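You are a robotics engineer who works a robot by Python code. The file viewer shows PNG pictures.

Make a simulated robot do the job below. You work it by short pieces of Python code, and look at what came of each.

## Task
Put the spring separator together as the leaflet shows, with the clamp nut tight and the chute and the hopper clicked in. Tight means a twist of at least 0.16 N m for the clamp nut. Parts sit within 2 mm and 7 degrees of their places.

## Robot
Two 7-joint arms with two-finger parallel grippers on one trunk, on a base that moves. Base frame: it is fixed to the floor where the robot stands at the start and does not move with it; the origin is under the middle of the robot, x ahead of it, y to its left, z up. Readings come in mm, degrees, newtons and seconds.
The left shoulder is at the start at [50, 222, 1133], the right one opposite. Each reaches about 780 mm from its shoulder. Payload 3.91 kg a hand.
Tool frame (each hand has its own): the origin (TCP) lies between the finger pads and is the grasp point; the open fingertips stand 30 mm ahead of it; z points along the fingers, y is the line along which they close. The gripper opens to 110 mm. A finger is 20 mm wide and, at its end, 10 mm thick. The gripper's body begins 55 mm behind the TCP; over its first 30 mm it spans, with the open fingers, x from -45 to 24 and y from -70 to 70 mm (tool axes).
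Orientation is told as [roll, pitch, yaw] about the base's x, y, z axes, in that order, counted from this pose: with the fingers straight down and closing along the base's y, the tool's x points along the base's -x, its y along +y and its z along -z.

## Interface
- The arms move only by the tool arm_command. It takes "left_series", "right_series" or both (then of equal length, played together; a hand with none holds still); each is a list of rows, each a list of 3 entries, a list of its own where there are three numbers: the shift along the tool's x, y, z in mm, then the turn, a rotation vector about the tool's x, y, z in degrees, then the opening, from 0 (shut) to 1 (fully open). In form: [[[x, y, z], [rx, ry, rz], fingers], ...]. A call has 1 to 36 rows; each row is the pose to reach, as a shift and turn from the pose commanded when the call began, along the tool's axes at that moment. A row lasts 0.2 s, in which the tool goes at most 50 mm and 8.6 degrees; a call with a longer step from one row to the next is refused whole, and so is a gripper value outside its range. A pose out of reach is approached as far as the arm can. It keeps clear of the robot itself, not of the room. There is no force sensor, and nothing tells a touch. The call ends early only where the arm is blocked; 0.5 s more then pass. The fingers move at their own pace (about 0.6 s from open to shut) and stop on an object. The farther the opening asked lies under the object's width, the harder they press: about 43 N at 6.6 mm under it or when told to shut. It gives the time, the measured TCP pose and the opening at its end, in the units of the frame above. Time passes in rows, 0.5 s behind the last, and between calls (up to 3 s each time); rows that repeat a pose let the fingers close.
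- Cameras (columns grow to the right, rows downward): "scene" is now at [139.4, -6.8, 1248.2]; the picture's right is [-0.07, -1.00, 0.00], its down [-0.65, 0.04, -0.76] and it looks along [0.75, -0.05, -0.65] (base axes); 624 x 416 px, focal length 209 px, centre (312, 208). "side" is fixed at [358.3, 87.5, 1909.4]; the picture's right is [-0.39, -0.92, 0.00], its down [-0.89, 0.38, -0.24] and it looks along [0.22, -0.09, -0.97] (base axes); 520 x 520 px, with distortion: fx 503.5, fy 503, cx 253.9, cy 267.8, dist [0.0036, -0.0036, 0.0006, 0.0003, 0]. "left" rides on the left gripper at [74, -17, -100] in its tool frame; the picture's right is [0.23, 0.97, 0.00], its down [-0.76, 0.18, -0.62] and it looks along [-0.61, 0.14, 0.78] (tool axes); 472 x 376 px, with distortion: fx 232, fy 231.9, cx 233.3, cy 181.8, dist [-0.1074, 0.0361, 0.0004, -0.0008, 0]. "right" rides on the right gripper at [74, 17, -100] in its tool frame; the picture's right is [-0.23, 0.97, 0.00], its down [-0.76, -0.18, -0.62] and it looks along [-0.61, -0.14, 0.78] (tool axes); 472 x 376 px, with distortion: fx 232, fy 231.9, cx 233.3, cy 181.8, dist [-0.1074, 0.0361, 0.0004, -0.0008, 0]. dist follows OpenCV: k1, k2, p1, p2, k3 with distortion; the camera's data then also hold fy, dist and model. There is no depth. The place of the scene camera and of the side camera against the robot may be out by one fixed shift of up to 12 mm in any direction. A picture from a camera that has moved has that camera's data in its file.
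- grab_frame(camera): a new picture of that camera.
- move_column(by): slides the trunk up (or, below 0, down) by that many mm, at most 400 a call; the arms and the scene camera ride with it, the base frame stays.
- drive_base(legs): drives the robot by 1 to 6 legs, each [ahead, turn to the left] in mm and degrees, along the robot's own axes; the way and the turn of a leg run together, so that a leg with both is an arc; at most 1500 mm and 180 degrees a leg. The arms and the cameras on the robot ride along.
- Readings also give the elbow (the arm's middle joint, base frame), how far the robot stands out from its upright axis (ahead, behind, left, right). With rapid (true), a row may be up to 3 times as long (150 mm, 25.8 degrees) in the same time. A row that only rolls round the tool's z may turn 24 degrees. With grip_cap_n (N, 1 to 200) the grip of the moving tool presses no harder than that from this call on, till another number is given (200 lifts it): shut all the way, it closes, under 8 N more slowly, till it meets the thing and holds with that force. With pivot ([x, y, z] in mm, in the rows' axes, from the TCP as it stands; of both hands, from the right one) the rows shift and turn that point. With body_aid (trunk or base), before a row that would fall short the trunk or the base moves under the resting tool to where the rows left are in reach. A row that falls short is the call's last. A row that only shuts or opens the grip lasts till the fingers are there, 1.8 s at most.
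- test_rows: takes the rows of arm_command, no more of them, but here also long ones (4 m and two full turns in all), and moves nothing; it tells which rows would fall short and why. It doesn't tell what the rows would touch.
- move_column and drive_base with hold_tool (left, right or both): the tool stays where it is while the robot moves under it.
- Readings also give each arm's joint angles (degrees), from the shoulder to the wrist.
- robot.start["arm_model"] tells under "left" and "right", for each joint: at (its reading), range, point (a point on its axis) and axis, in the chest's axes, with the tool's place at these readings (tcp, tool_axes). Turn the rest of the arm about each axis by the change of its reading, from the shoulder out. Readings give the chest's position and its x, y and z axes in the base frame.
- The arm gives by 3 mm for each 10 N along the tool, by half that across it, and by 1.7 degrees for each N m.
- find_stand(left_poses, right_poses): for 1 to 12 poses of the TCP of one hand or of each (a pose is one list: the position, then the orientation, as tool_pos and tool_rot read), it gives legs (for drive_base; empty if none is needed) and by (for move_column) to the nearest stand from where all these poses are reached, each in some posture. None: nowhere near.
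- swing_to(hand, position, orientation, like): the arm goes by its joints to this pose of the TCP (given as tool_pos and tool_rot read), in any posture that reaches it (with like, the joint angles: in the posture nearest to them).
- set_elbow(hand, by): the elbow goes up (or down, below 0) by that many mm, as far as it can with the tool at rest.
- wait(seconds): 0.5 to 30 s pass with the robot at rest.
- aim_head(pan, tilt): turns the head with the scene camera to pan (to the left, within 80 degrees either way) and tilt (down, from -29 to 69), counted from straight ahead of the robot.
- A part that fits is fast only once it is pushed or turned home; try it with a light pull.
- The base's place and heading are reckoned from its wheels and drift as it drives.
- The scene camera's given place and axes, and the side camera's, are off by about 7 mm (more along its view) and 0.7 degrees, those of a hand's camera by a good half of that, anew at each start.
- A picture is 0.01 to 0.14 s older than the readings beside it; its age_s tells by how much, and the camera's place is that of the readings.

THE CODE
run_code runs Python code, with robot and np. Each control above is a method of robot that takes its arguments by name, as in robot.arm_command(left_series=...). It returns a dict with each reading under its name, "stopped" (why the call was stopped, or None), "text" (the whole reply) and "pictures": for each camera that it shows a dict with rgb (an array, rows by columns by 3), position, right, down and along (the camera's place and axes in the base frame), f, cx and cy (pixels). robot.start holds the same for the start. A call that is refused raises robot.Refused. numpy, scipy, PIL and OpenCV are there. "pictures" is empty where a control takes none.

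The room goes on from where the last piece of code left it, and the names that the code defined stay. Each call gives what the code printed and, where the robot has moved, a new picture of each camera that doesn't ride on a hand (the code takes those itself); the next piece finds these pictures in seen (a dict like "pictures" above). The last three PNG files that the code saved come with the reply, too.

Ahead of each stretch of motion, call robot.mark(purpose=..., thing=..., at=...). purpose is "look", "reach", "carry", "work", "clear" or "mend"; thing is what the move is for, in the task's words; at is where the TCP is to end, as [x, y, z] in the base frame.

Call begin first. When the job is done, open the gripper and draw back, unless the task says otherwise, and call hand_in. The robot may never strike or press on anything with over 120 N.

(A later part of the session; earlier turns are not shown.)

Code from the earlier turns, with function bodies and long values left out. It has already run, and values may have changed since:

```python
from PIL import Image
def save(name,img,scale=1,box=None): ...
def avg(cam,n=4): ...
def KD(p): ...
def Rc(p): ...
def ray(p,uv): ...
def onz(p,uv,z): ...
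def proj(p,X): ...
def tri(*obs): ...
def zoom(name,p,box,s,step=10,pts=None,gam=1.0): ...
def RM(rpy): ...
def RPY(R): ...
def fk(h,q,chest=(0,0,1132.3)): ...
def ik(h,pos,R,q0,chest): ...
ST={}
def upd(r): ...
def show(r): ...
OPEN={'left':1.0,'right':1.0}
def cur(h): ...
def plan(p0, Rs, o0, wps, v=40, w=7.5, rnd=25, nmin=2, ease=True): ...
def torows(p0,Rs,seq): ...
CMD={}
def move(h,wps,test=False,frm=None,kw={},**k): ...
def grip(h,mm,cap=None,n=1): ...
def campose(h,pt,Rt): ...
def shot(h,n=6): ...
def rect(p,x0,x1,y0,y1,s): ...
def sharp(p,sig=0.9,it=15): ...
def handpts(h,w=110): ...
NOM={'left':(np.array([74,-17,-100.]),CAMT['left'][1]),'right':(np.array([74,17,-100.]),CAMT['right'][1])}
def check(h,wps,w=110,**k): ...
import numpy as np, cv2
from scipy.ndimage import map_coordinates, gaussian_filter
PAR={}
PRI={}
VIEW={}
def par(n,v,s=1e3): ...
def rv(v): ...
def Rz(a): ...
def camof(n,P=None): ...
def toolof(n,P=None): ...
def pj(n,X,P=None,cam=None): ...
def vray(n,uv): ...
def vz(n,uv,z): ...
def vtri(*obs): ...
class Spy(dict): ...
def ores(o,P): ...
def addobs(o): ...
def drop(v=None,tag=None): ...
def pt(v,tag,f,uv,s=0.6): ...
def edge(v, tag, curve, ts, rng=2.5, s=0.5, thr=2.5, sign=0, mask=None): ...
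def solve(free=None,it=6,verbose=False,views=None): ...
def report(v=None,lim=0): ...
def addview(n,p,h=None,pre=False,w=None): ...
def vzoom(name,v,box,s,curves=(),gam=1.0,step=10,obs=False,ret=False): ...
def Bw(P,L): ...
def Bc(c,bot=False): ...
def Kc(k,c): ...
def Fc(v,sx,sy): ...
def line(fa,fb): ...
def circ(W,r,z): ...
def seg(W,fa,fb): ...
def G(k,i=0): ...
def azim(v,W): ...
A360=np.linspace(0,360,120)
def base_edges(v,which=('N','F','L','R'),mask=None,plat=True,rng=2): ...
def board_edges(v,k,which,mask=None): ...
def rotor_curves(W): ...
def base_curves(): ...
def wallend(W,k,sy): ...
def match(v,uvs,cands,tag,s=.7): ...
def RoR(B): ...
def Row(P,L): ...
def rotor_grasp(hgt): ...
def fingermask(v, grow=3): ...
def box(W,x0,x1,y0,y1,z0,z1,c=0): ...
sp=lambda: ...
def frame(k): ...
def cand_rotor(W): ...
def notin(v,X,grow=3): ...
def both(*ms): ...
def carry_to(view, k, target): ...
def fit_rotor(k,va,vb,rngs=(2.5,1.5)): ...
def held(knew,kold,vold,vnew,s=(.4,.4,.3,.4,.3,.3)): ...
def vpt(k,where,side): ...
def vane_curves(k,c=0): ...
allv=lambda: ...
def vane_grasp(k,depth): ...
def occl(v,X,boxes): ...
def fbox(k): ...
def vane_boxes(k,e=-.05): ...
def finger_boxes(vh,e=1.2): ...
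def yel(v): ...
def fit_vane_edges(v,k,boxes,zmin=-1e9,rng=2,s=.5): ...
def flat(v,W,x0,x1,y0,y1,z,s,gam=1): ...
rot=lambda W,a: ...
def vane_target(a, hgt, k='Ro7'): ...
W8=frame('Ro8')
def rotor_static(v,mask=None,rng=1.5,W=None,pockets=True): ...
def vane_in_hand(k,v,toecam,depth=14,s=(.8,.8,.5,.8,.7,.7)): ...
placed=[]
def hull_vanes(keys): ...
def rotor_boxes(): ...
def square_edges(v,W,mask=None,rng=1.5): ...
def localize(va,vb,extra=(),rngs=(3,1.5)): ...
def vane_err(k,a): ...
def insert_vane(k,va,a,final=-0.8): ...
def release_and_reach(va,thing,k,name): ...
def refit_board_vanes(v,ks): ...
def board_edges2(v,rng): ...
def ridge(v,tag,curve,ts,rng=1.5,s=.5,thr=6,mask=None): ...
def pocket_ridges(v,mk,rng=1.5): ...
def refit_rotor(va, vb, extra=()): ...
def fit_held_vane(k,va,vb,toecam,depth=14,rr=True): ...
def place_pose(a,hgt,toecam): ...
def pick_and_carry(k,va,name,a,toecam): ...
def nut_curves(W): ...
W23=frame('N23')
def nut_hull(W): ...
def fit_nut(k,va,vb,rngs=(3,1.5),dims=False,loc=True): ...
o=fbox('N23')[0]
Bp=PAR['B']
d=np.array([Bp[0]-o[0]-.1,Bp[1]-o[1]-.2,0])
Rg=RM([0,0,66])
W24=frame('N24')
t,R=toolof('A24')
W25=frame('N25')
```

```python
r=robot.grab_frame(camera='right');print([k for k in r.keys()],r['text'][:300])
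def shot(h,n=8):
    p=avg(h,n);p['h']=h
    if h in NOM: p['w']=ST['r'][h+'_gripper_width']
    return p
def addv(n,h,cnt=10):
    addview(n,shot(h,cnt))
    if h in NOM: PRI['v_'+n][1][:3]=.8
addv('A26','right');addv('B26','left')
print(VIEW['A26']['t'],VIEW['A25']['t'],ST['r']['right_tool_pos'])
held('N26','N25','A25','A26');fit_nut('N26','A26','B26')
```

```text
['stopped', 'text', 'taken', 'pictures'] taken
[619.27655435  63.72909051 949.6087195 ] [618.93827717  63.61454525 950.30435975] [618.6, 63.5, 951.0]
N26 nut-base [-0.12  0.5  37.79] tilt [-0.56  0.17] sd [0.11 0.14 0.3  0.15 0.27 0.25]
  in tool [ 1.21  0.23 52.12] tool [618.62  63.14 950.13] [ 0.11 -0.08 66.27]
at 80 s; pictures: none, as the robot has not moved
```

```python
robot.mark(purpose='carry',thing='clamp nut',at=[618.6,62.6,944.])
t,R=toolof('A26')
r=move('right',[(t+[0,-.5,-1],R,0,1),(t+[-.1,-.5,-6.3],R,0)],frm=(t,R),v=2.2,rnd=.3)
addview('A27',shot('right',10));addview('B27',shot('left',10))
held('N27','N26','A26','A27');fit_nut('N27','A27','B27');W27=frame('N27')
vzoom('c.png','B27',(185,0,295,70),8,nut_curves(W27),gam=.6)
```

```text
right rows 5 stopped None t 80.9 [617.7, 63.3, 943.7] [0.1, -0.2, 66.1] w 27.9 err [-0.8  0.7 -0.1] q [91.6, 3.3, -91.7, 86.0, -88.2, 88.3, -163.6]
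N27 nut-base [ 0.13 -0.33 31.88] tilt [-0.57  0.27] sd [0.11 0.16 0.3  0.15 0.27 0.26]
  in tool [ 1.06  0.24 52.14] tool [618.92  62.2  944.24] [ 0.18 -0.01 66.25]
at 81 s; pictures: scene, side, c.png
```

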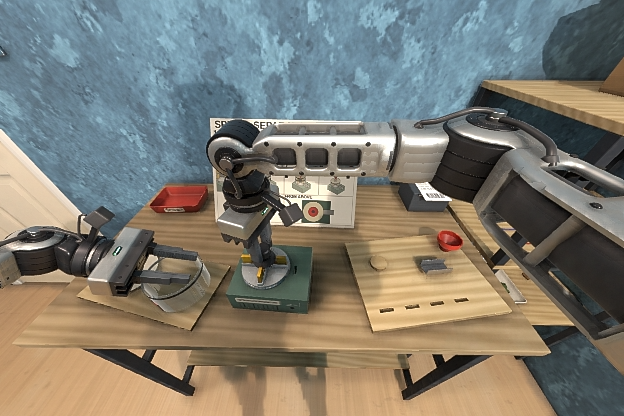

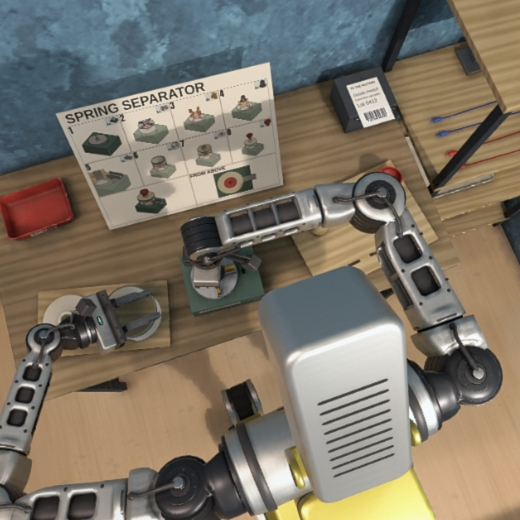

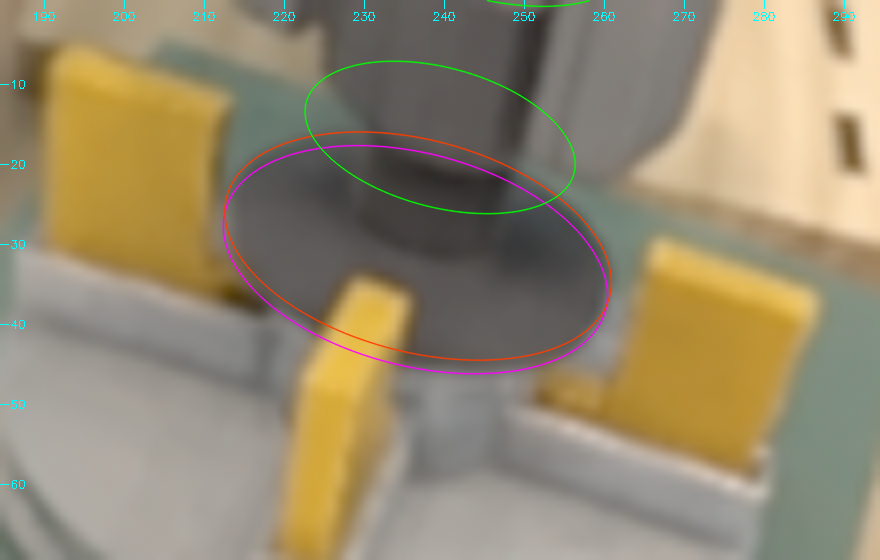

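```python
t,R=toolof('A27')
r=move('right',[(t+[0,.2,-5],R,0)],frm=(t,R),v=2.2)
addview('A28',shot('right',10));addview('B28',shot('left',10))
held('N28','N27','A27','A28');fit_nut('N28','A28','B28');W28=frame('N28')
vzoom('c.png','B28',(185,0,295,70),8,nut_curves(W28),gam=.6)
```

```text
right rows 4 stopped None t 81.8 [618.1, 64.7, 941.9] [0.1, -0.3, 66.2] w 27.9 err [-0.8  2.3  2.7] q [91.4, 3.2, -91.9, 86.0, -88.5, 88.0, -163.6]
N28 nut-base [-0.    0.36 29.24] tilt [-0.5   0.03] sd [0.12 0.16 0.3  0.17 0.27 0.26]
  in tool [ 1.12  0.09 52.27] tool [618.46  62.88 941.73] [ 0.02 -0.21 66.26]
at 82 s; pictures: scene, side, c.png
```

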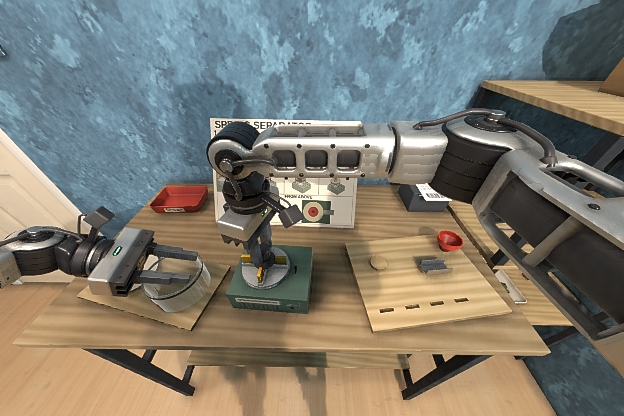

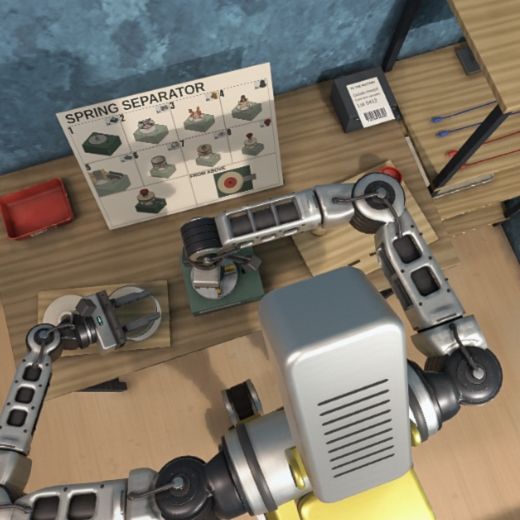

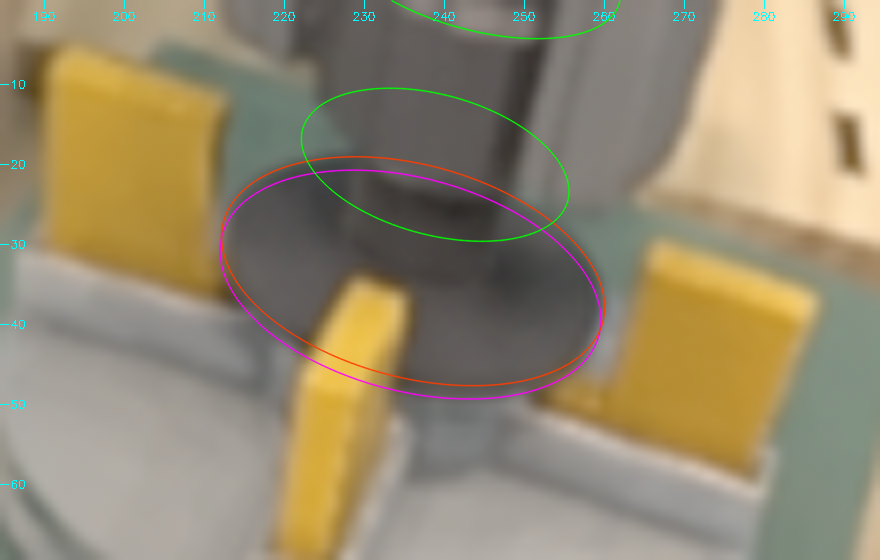

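```python
def roll(total,step=18,pivot=None,dz=0,cap=None,op=None,h='right'):
    n=int(np.ceil(abs(total)/step+.9));sp=np.ones(n);sp[0]=.6;sp[-1]=.5;f=np.cumsum(sp)/sp.sum()
    o=OPEN[h] if op is None else op/110.
    rows=[[[0,0,float(dz*x)],[0,0,float(total*x)],o] for x in f];kw={}
    if pivot is not None: kw['pivot']=[float(x) for x in pivot]
    if cap is not None: kw['grip_cap_n']=cap
    r=upd(robot.arm_command(**{h+'_series':rows},**kw));OPEN[h]=o
    print('roll rows',n,'stopped',r['stopped'],'t',r['time_s'],r[h+'_tool_pos'],r[h+'_tool_rot'],'w',r[h+'_gripper_width'],r[h+'_joint angles']);return r
robot.mark(purpose='work',thing='clamp nut',at=[618.,62.,939.])
try:
    r=roll(325,pivot=[1.0,.1,0],cap=16)
except robot.Refused as e:
    print('refused',e)
addview('A29',shot('right',10));addview('B29',shot('left',10))
held('N29','N28','A28','A29');fit_nut('N29','A29','B29');W29=frame('N29')
vzoom('c.png','B29',(170,0,305,100),8,nut_curves(W29)+base_curves(),gam=.6)
vzoom('b.png','A29',(150,40,330,210),6,nut_curves(W29)+rotor_curves(W8),gam=.7)
```

```text
roll rows 19 stopped None t 86.0 [617.5, 63.3, 941.8] [0.1, -0.2, 101.5] w 28.1 [98.3, 2.5, -99.8, 86.0, -80.8, 81.0, 160.5]
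N29 nut-base [-0.05  0.7  28.25] tilt [-0.32 -0.09] sd [0.12 0.16 0.3  0.16 0.28 0.27]
  in tool [ 1.26  0.14 51.66] tool [618.03  63.49 940.13] [  0.18  -0.25 101.55]
at 86 s; pictures: scene, side, c.png, b.png
```

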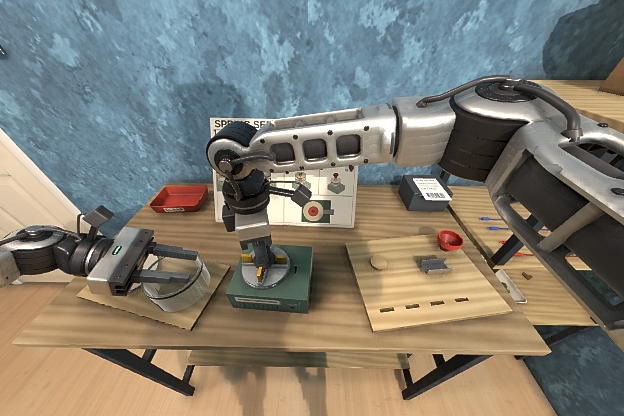

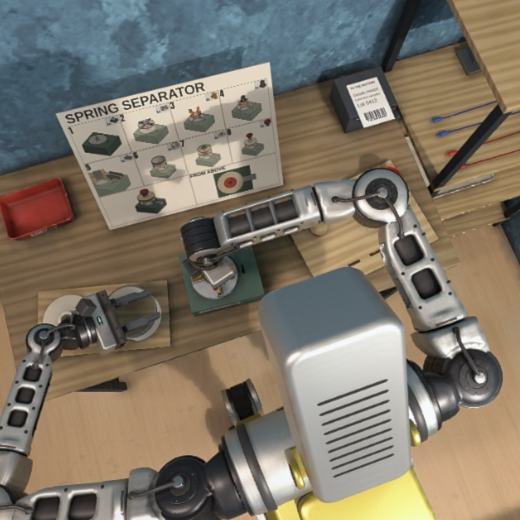

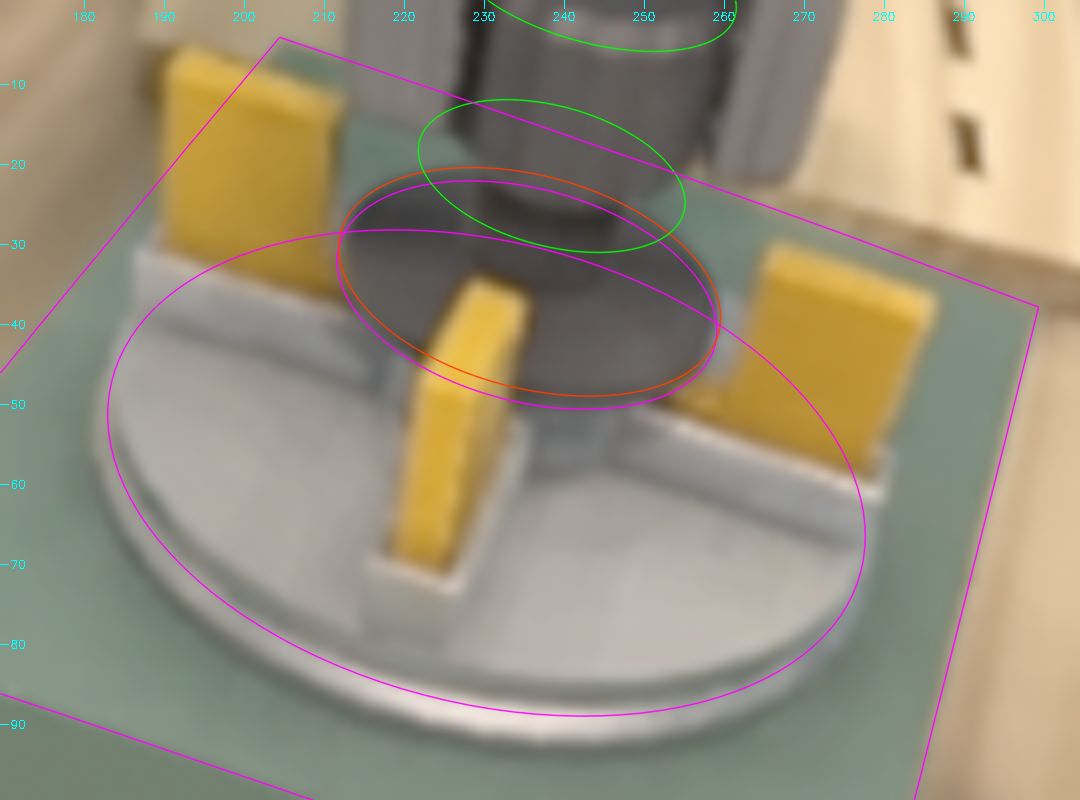

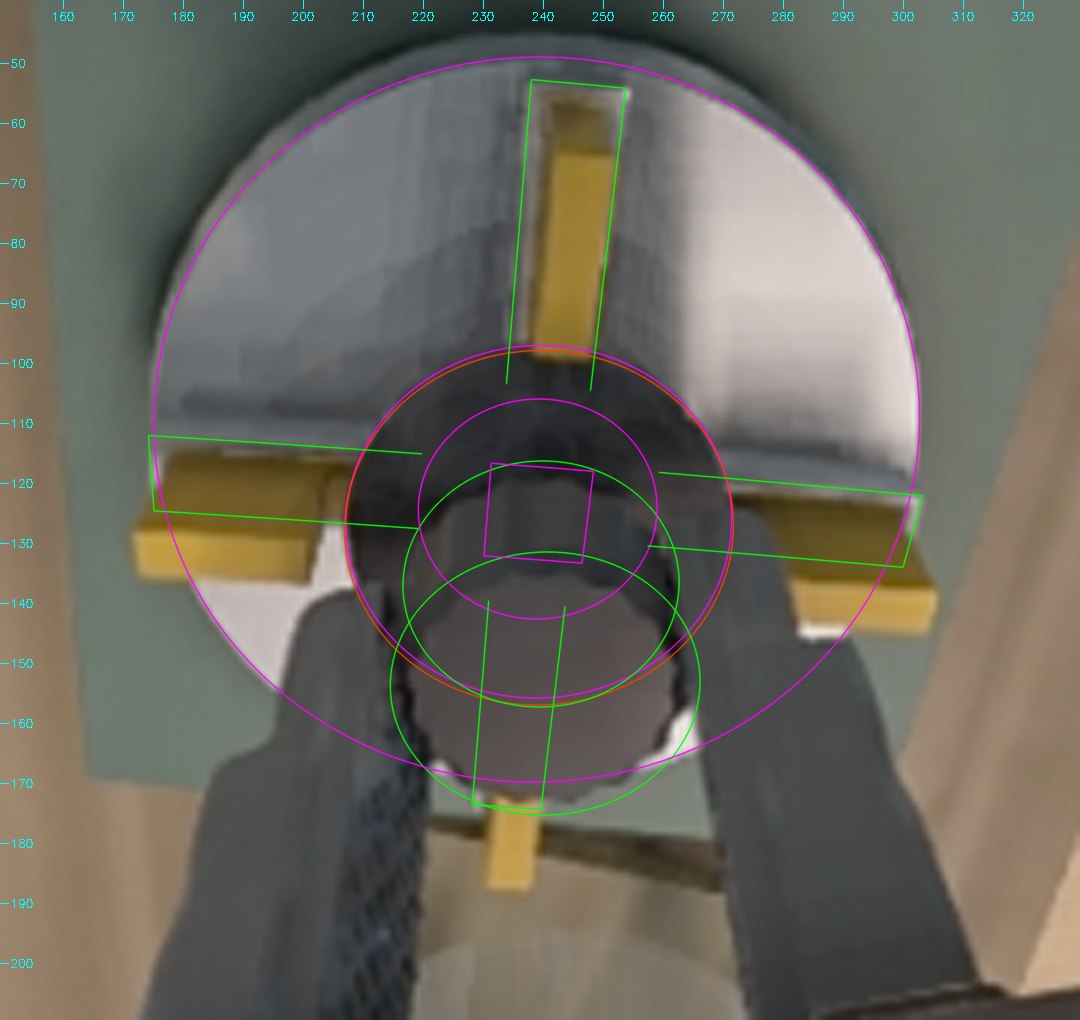

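```python
def rewind(va,total,dz,cap=16,gain=1.0):
    t,R=toolof(va);Bp=PAR['B'];d=R.T@np.array([gain*(Bp[0]-t[0]),gain*(Bp[1]-t[1]),dz]);d=[float(x) for x in d]
    o=37/110.;n=int(np.ceil((total-8)/23.5))
    rows=[[[0,0,0],[0,0,0],o],[d,[0,0,-8.],o]]+[[d,[0,0,float(-8-(total-8)*(i+1)/n)],o] for i in range(n)]
    r=upd(robot.arm_command(right_series=rows));OPEN['right']=o
    print('rewind',r['stopped'],r['right_tool_pos'],r['right_tool_rot'],r['right_gripper_width'],r['right_joint angles']);return r
def nutlook(n,prev):
    addview('A%d'%n,shot('right',10));addview('B%d'%n,shot('left',10))
    par('N%d'%n,PAR['N%d'%prev],[.7,.7,1,2,.5,.5]);fit_nut('N%d'%n,'A%d'%n,'B%d'%n)
r=rewind('A29',325,0,gain=.8)
nutlook(30,29)
r=grip('right',0,cap=16)
r=roll(325,step=22)
nutlook(31,30);W31=frame('N31')
vzoom('c.png','B31',(170,0,305,100),7,nut_curves(W31),gam=.6)
Image.fromarray(np.hstack([vzoom('',v,(195,85,285,185),7,gam=.6,ret=True) for v in('A30','A31')])).save('b.png')
```

```text
rewind None [616.8, 60.8, 938.6] [0.1, -0.2, 66.3] 37.2 [91.4, 3.7, -92.1, 86.6, -88.3, 87.9, -163.3]
N30 nut-base [ 0.04  0.47 28.22] tilt [-0.48 -0.15] sd [0.12 0.18 1.   0.17 0.4  0.38]
  in tool [-1.53  0.02 51.09] tool [617.52  60.58 939.52] [ 0.19 -0.16 66.12]
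right grip None [616.9, 60.7, 938.6] [0.2, -0.2, 66.1] w 28.9
roll rows 16 stopped None t 95.0 [617.6, 60.7, 937.0] [-0.3, 0.2, 101.0] w 28.3 [99.2, 2.6, -100.3, 86.5, -80.4, 81.0, 161.3]
N31 nut-base [-0.04  0.6  27.09] tilt [-0.47 -0.06] sd [0.12 0.16 1.   0.16 0.41 0.38]
  in tool [-1.31  0.2  50.58] tool [618.23  61.21 937.89] [ -0.16   0.19 101.05]
at 95 s; pictures: scene, side, c.png, b.png
```

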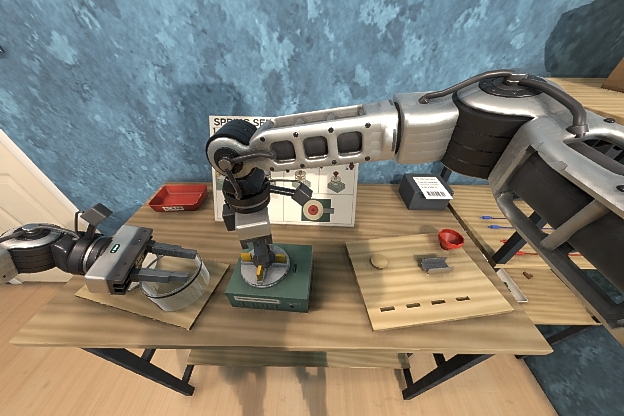

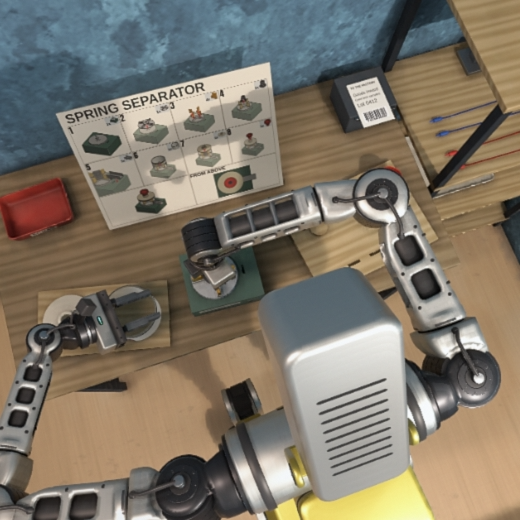

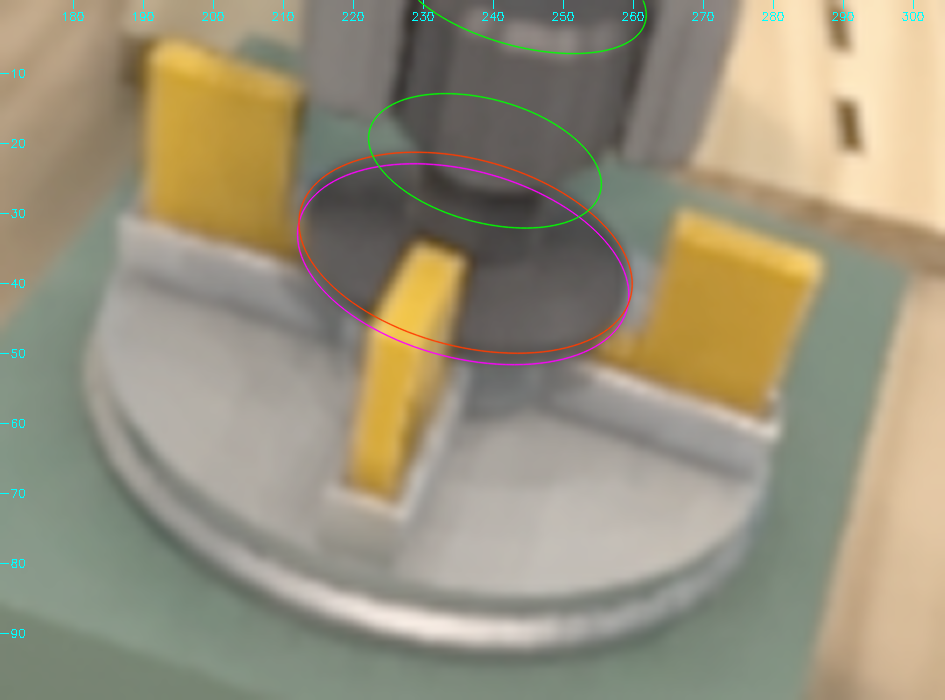

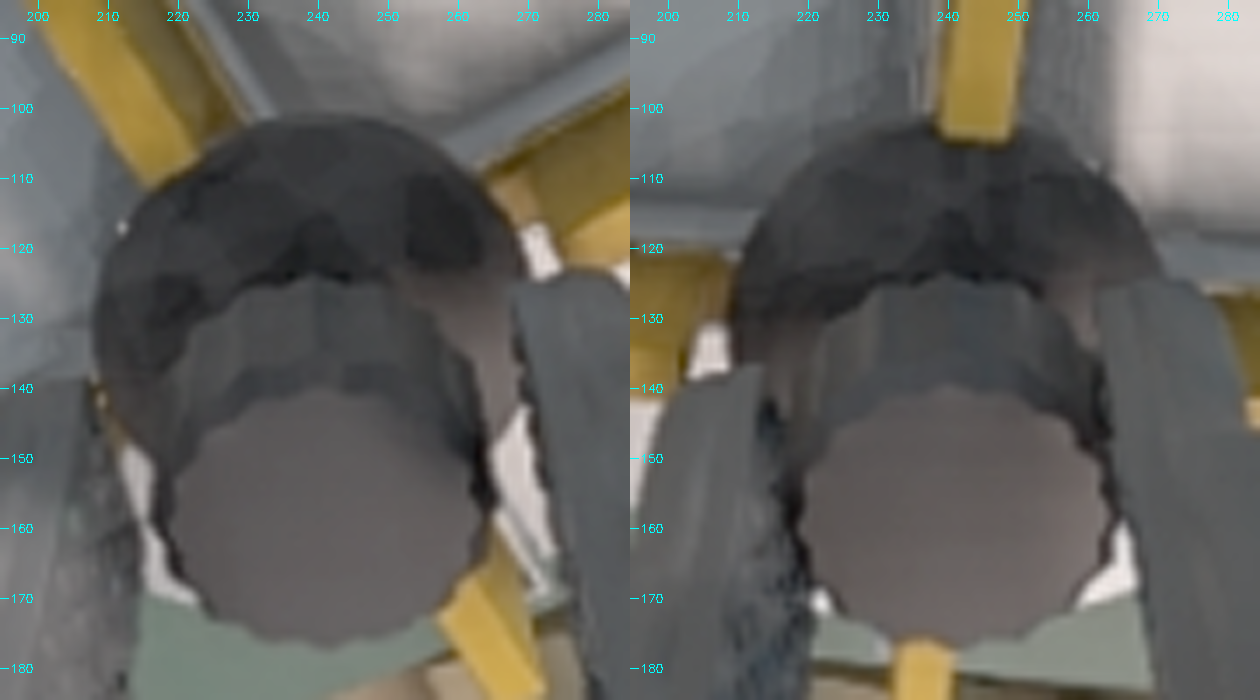

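```python
def rewind(va,kn,total,dz,gain=1.0):
    t,R=toolof(va);c=PAR[kn];d=R.T@np.array([gain*(c[0]-t[0]),gain*(c[1]-t[1]),dz]);d=[float(x) for x in d]
    o=37/110.;n=int(np.ceil((total-8)/23.5))
    rows=[[[0,0,0],[0,0,0],o],[d,[0,0,-8.],o]]+[[d,[0,0,float(-8-(total-8)*(i+1)/n)],o] for i in range(n)]
    r=upd(robot.arm_command(right_series=rows));OPEN['right']=o
    print('rewind',r['stopped'],r['right_tool_pos'],r['right_tool_rot'],r['right_gripper_width'],r['right_joint angles']);return r
def stroke(n,total=325,dz=-1.6,step=22):
    r=rewind('A%d'%n,'N%d'%n,325,dz,gain=.9);assert not r['stopped']
    nutlook(n+1,n);t,R=toolof('A%d'%(n+1));e=R.T@(fbox('N%d'%(n+1))[0]-t)
    grip('right',0,cap=16)
    r=roll(total,step=step,pivot=[e[0],e[1]*.5,0]);assert not r['stopped']
    nutlook(n+2,n+1)
stroke(31);stroke(33,dz=-1.1)
show(ST['r']);print(ST['r']['chest axes'])
W35=frame('N35')
vzoom('c.png','B35',(170,0,305,100),7,nut_curves(W35),gam=.6)
Image.fromarray(np.hstack([vzoom('',v,(195,85,285,185),7,gam=.6,ret=True) for v in('A34','A35')])).save('b.png')
```

```text
rewind None [617.1, 61.9, 937.9] [0.2, -0.1, 66.4] 37.2 [91.8, 3.3, -92.4, 86.2, -87.9, 87.7, -163.5]
N32 nut-base [ 0.08  0.53 27.14] tilt [-0.49 -0.03] sd [0.13 0.17 1.   0.18 0.42 0.38]
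  in tool [-0.29 -0.66 50.23] tool [617.48  62.15 937.59] [ 0.19 -0.05 66.33]
right grip None [617.6, 61.8, 936.7] [0.0, -0.1, 66.0] w 28.9
roll rows 16 stopped None t 104.4 [616.6, 63.1, 935.9] [0.1, 0.0, 101.2] w 28.9 [98.5, 2.5, -100.1, 86.1, -80.7, 81.0, 161.0]
N33 nut-base [-0.04  0.   25.61] tilt [-0.36  0.02] sd [0.11 0.14 1.   0.15 0.41 0.37]
  in tool [ 0.11  0.09 50.21] tool [618.09  61.81 936.04] [  0.08  -0.06 101.17]
rewind None [616.9, 62.7, 937.2] [0.1, 0.0, 66.4] 37.3 [91.7, 3.4, -92.5, 86.4, -88.1, 87.5, -163.4]
N34 nut-base [ 0.01  0.27 25.75] tilt [-0.3   0.01] sd [0.12 0.17 1.   0.17 0.41 0.37]
  in tool [-0.28 -1.05 51.37] tool [616.95  61.97 937.34] [ 0.11 -0.17 66.31]
right grip None [617.3, 62.0, 938.1] [0.0, -0.3, 66.1] w 28.9
roll rows 16 stopped None t 113.4 [617.7, 62.9, 935.9] [0.0, -0.2, 100.8] w 28.9 [97.7, 2.7, -99.8, 86.4, -81.6, 81.0, 161.5]
N35 nut-base [-0.07  0.62 24.81] tilt [-0.31  0.  ] sd [0.11 0.15 1.   0.16 0.41 0.37]
  in tool [ 0.03  0.09 50.65] tool [617.89  62.34 935.68] [ -0.13  -0.03 100.94]
stopped None t 113.4
left [601.5, 225.5, 910.4] [-3.6, 66.0, 89.9] 40.0 [60.6, 76.4, -83.4, 102.2, -27.5, 54.2, -99.6] elb [343.0, 502.4, 1091.3]
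right [617.7, 62.9, 935.9] [0.0, -0.2, 100.8] 28.9 [97.7, 2.7, -99.8, 86.4, -81.6, 81.0, 161.5] elb [559.9, -215.3, 1165.1]
chest [213.4, -1.9, 1130.8] base [217.9, -1.0, -0.1]
[[1.0, 0.0006, -0.0004], [-0.0006, 1.0, 0.0], [0.0004, 0.0, 1.0]]
at 113 s; pictures: scene, side, c.png, b.png
```

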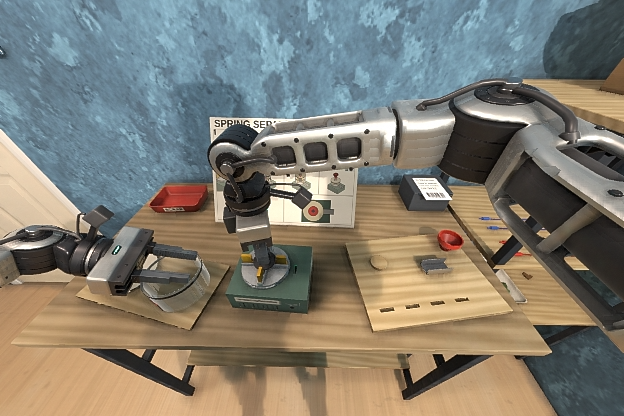

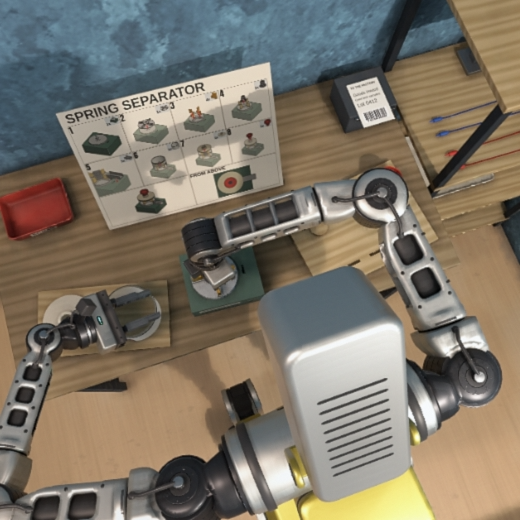

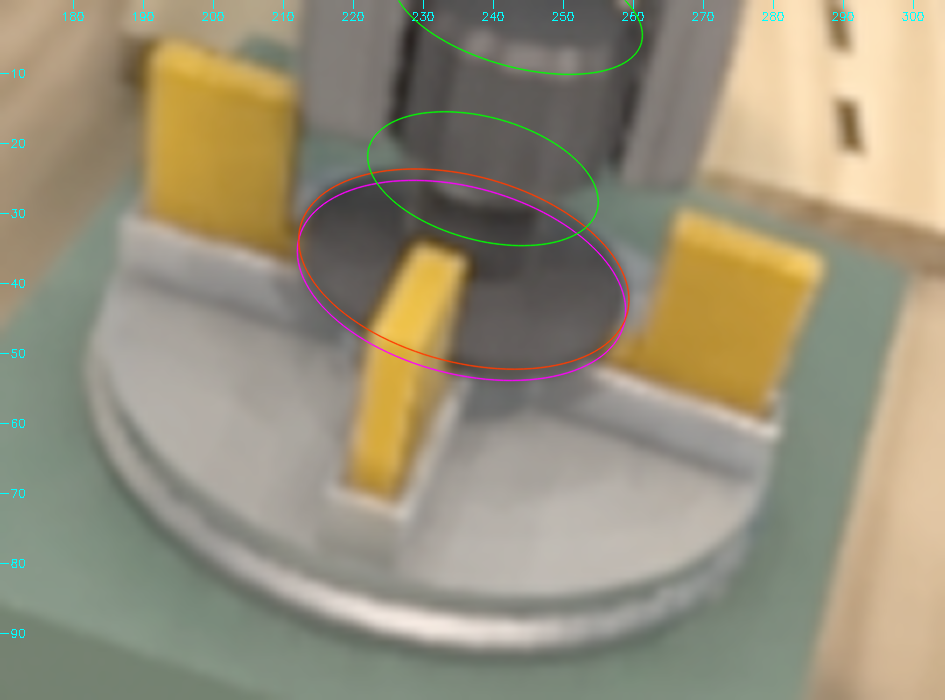

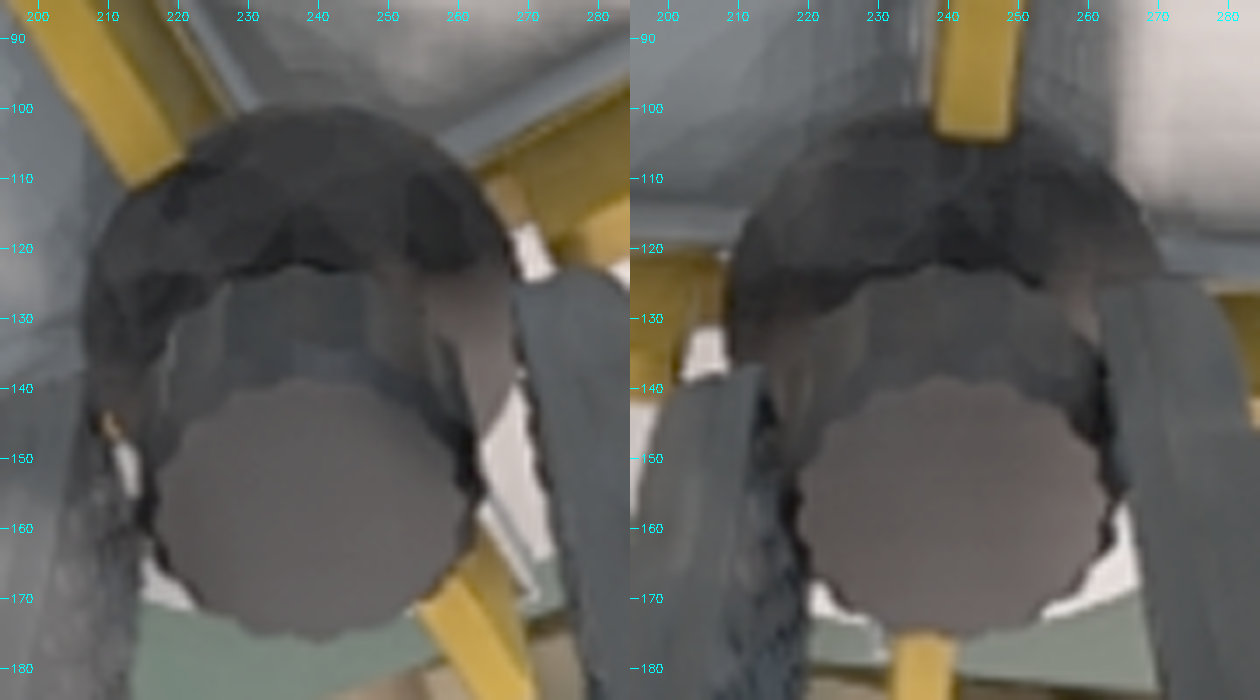

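```python
def flutes(v,k,plot=False):
    t,R=toolof(v);o=fbox(k)[0];W=lambda P,L:o+np.atleast_2d(L)@Rz(RPY(R)[2]).T   # angles counted in the tool's frame
    th=np.arange(0,360,1.5);rs=np.arange(11,16,.1);im=VIEW[v]['f'];out=[]
    for a in th:
        X=W(PAR,np.c_[rs*np.cos(np.radians(a)),rs*np.sin(np.radians(a)),np.full(len(rs),34.6)]);q=pj(v,X)
        out.append(map_coordinates(im.mean(2),[q[:,1],q[:,0]],order=3,prefilter=False))
    return th,rs,np.array(out)
ims=[]
for v,k in [('A21','N'),('A28','N28'),('A29','N29'),('A30','N30'),('A31','N31'),('A32','N32'),('A33','N33'),('A34','N34'),('A35','N35')]:
    th,rs,M=flutes(v,k);M=np.roll(M,60,0);c=np.median(M[:,:5]);im=np.clip((M.T-c)*3+128,0,255).astype(np.uint8)
    ims.append(cv2.resize(im,None,fx=6,fy=2,interpolation=cv2.INTER_CUBIC));ims.append(np.zeros((4,1440),np.uint8))
Image.fromarray(np.vstack(ims)).save('a.png')
```

```text
at 113 s; pictures: a.png
```

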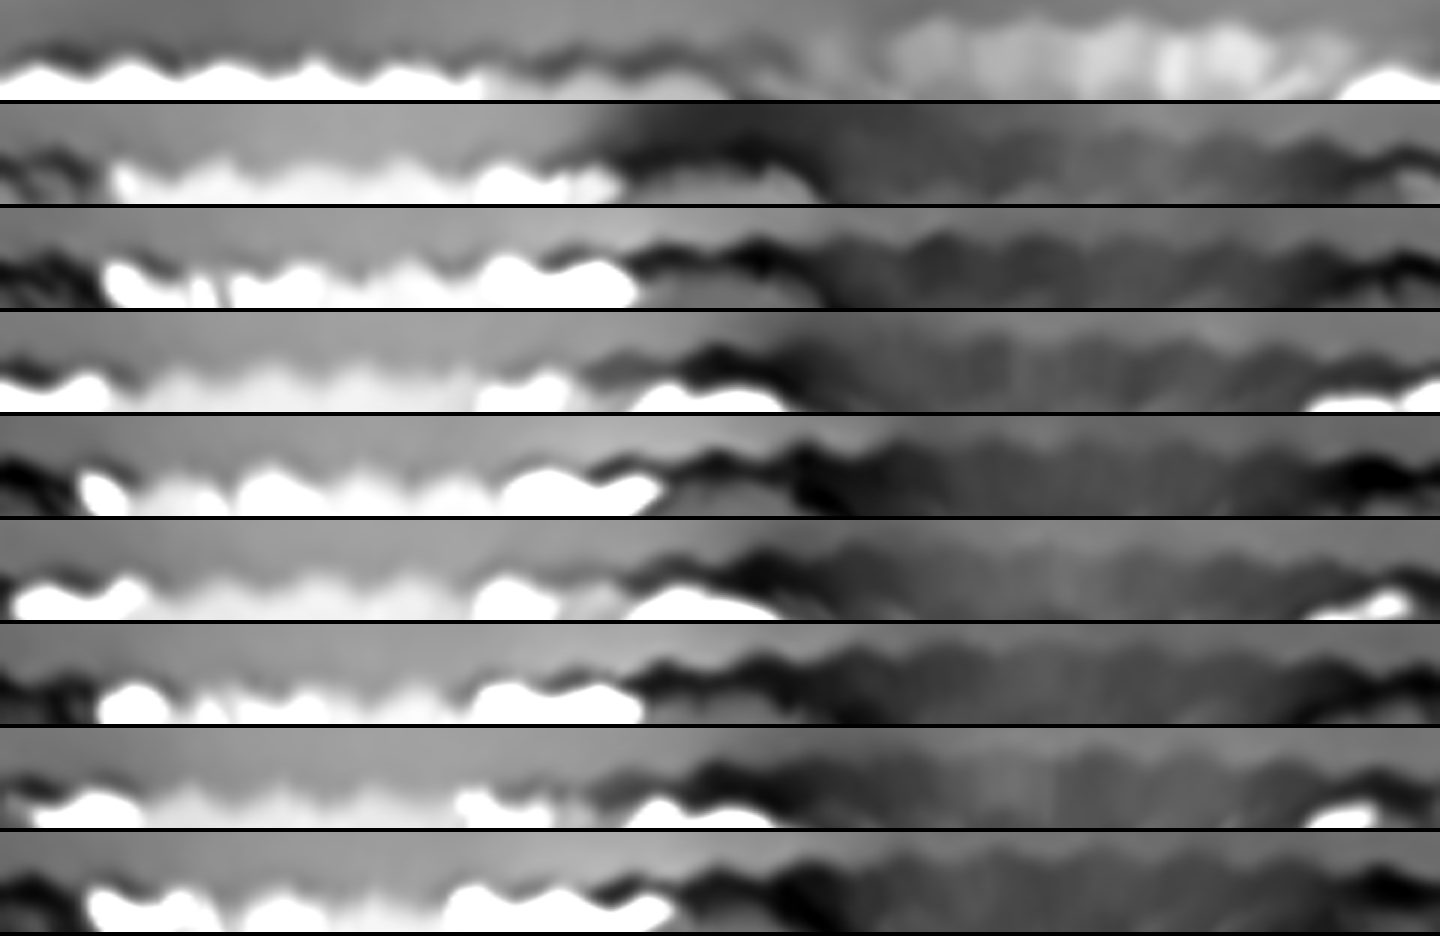

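```python
r=rewind('A35','N35',325,-.6,gain=.9);assert not r['stopped']
nutlook(36,35);t,R=toolof('A36');e=R.T@(fbox('N36')[0]-t)
grip('right',0,cap=14)
nutlook(37,36)
r=roll(240,step=18,pivot=[e[0],e[1]*.5,0]);PIV=[e[0],e[1]*.5,0]
nutlook(38,37)
def strips(ns):
    ims=[]
    for n in ns:
        th,rs,M=flutes('A%d'%n,'N%d'%n);M=np.roll(M,60,0);c=np.median(M[:,:5]);im=np.clip((M.T-c)*3+128,0,255).astype(np.uint8)
        ims.append(cv2.resize(im,None,fx=6,fy=2,interpolation=cv2.INTER_CUBIC));ims.append(np.zeros((4,1440),np.uint8))
    Image.fromarray(np.vstack(ims)).save('a.png')
strips([36,37,38])
vzoom('c.png','B38',(170,0,305,100),7,nut_curves(frame('N38'))+base_curves(),gam=.6)
```

```text
rewind None [617.9, 61.6, 936.0] [0.0, -0.1, 66.3] 36.8 [91.2, 3.4, -92.4, 86.4, -88.7, 87.7, -163.3]
N36 nut-base [-0.02  0.27 24.68] tilt [-0.34 -0.05] sd [0.12 0.17 1.   0.17 0.41 0.37]
  in tool [-0.81 -0.07 50.56] tool [617.63  61.19 935.46] [ 0.09 -0.07 66.26]
right grip None [618.1, 61.6, 935.9] [0.0, -0.1, 66.3] w 28.9
N37 nut-base [ 0.03  0.55 24.81] tilt [-0.47 -0.01] sd [0.12 0.17 1.   0.17 0.41 0.37]
  in tool [-1.08  0.17 50.31] tool [617.79  61.13 935.34] [ 0.08 -0.07 66.23]
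roll rows 15 stopped None t 122.6 [618.8, 62.1, 935.0] [-0.1, 0.0, -173.9] w 28.3 [94.0, 3.0, -96.0, 85.8, -85.6, 84.5, 76.3]
N38 nut-base [ 0.    0.18 24.2 ] tilt [-0.68  0.08] sd [0.11 0.18 1.   0.19 0.42 0.37]
  in tool [-1.85 -0.07 50.47] tool [619.95  61.98 934.88] [  -0.07   -0.12 -173.92]
at 123 s; pictures: scene, side, a.png, c.png
```

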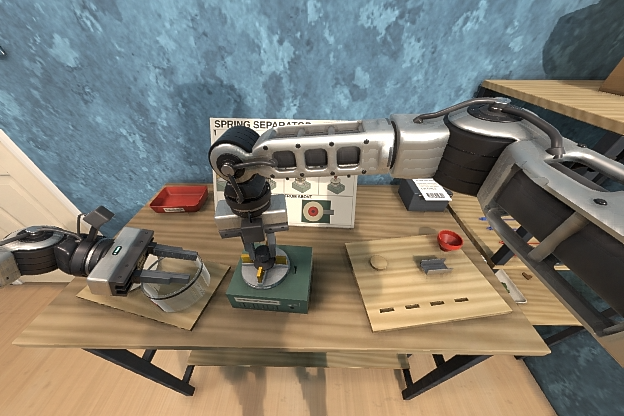

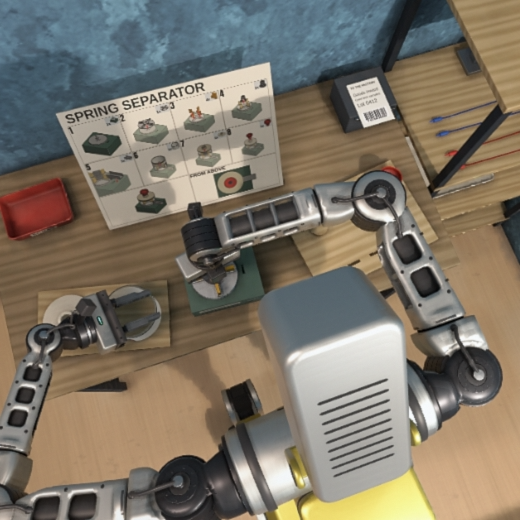

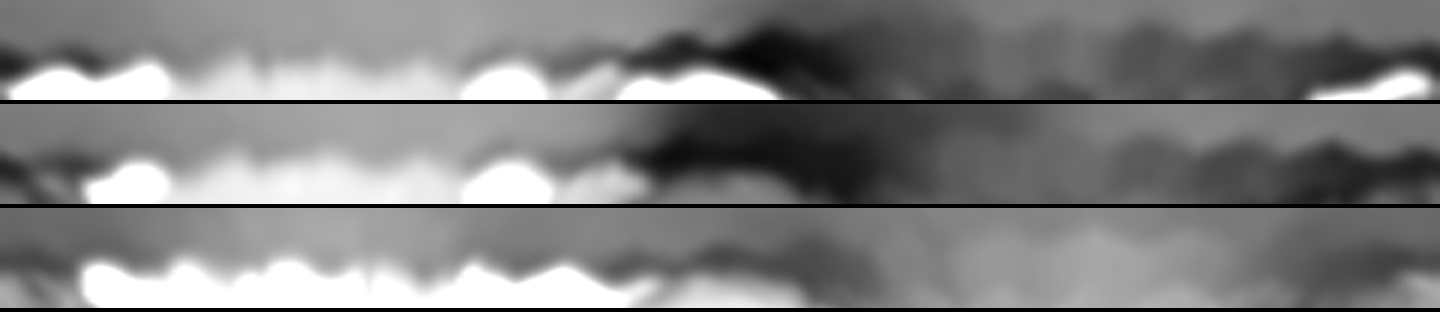

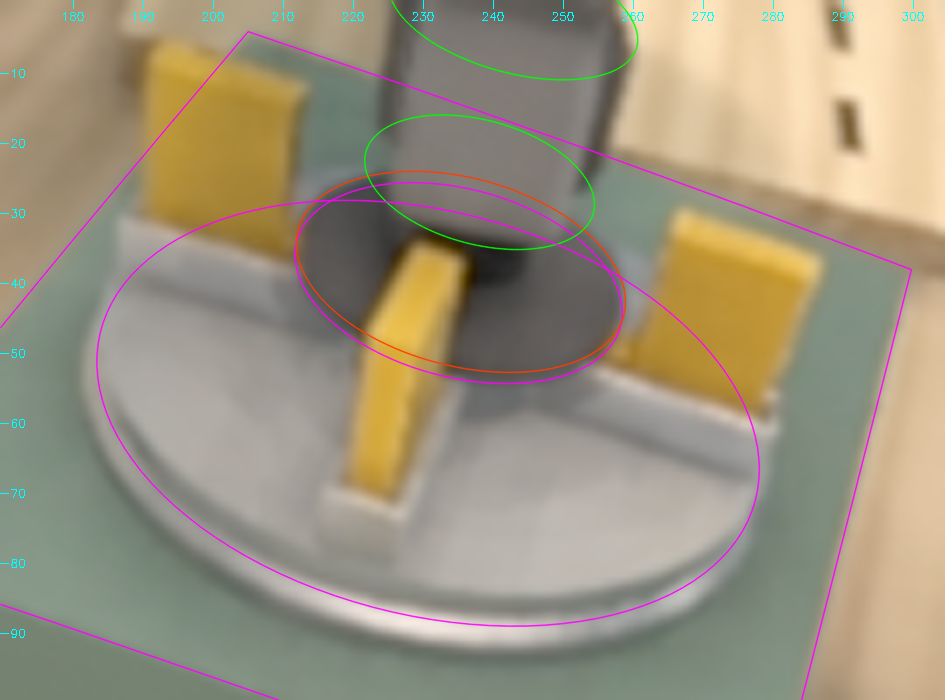

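```python
r=upd(robot.arm_command(right_series=[[[0,0,0],[0,0,0],0.]]+[[[0,0,0],[0,0,float(a)],0.] for a in(3,7,11,15,19,23,27,31,34)],grip_cap_n=27,pivot=[-1.5,0.,0.]));show(r)
nutlook(39,38)
strips([37,38,39])
vzoom('c.png','B39',(135,0,320,165),6,nut_curves(frame('N39'))+base_curves(),gam=.6)
print(PAR['v_B39'],PAR['v_B38'],PAR['v_A39'])
Image.fromarray(np.hstack([vzoom('',v,(160,50,320,200),5,rotor_curves(W8),gam=.6,ret=True) for v in('A38','A39')])).save('b.png')
```

```text
stopped None t 125.1
left [601.2, 225.5, 910.4] [-3.6, 66.0, 89.9] 40.0 [58.7, 76.2, -81.6, 102.0, -28.0, 54.3, -99.6] elb [343.0, 502.4, 1091.3]
right [618.2, 62.6, 934.6] [0.0, 0.2, 153.1] 28.1 [95.0, 3.0, -97.3, 86.2, -84.7, 83.3, 109.5] elb [560.9, -219.5, 1154.1]
chest [214.0, -1.5, 1133.0] base [217.8, -1.0, -0.1]
N39 nut-base [-0.3   0.46 24.41] tilt [-0.71 -0.12] sd [0.12 0.17 1.   0.17 0.41 0.38]
  in tool [-1.46 -0.2  50.34] tool [618.72  61.45 934.98] [  0.01   0.23 153.11]
[ 0.12967882 -0.38633719  0.52276738  0.02058775 -0.01312178 -0.0288501 ] [ 0.08234463 -0.31477515  0.50311704 -0.02272264 -0.00841925 -0.02737361] [-0.41465161 -0.78527686 -0.51392816 -0.01620571  0.02452694  0.06579417]
at 125 s; pictures: scene, side, a.png, c.png, b.png
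```

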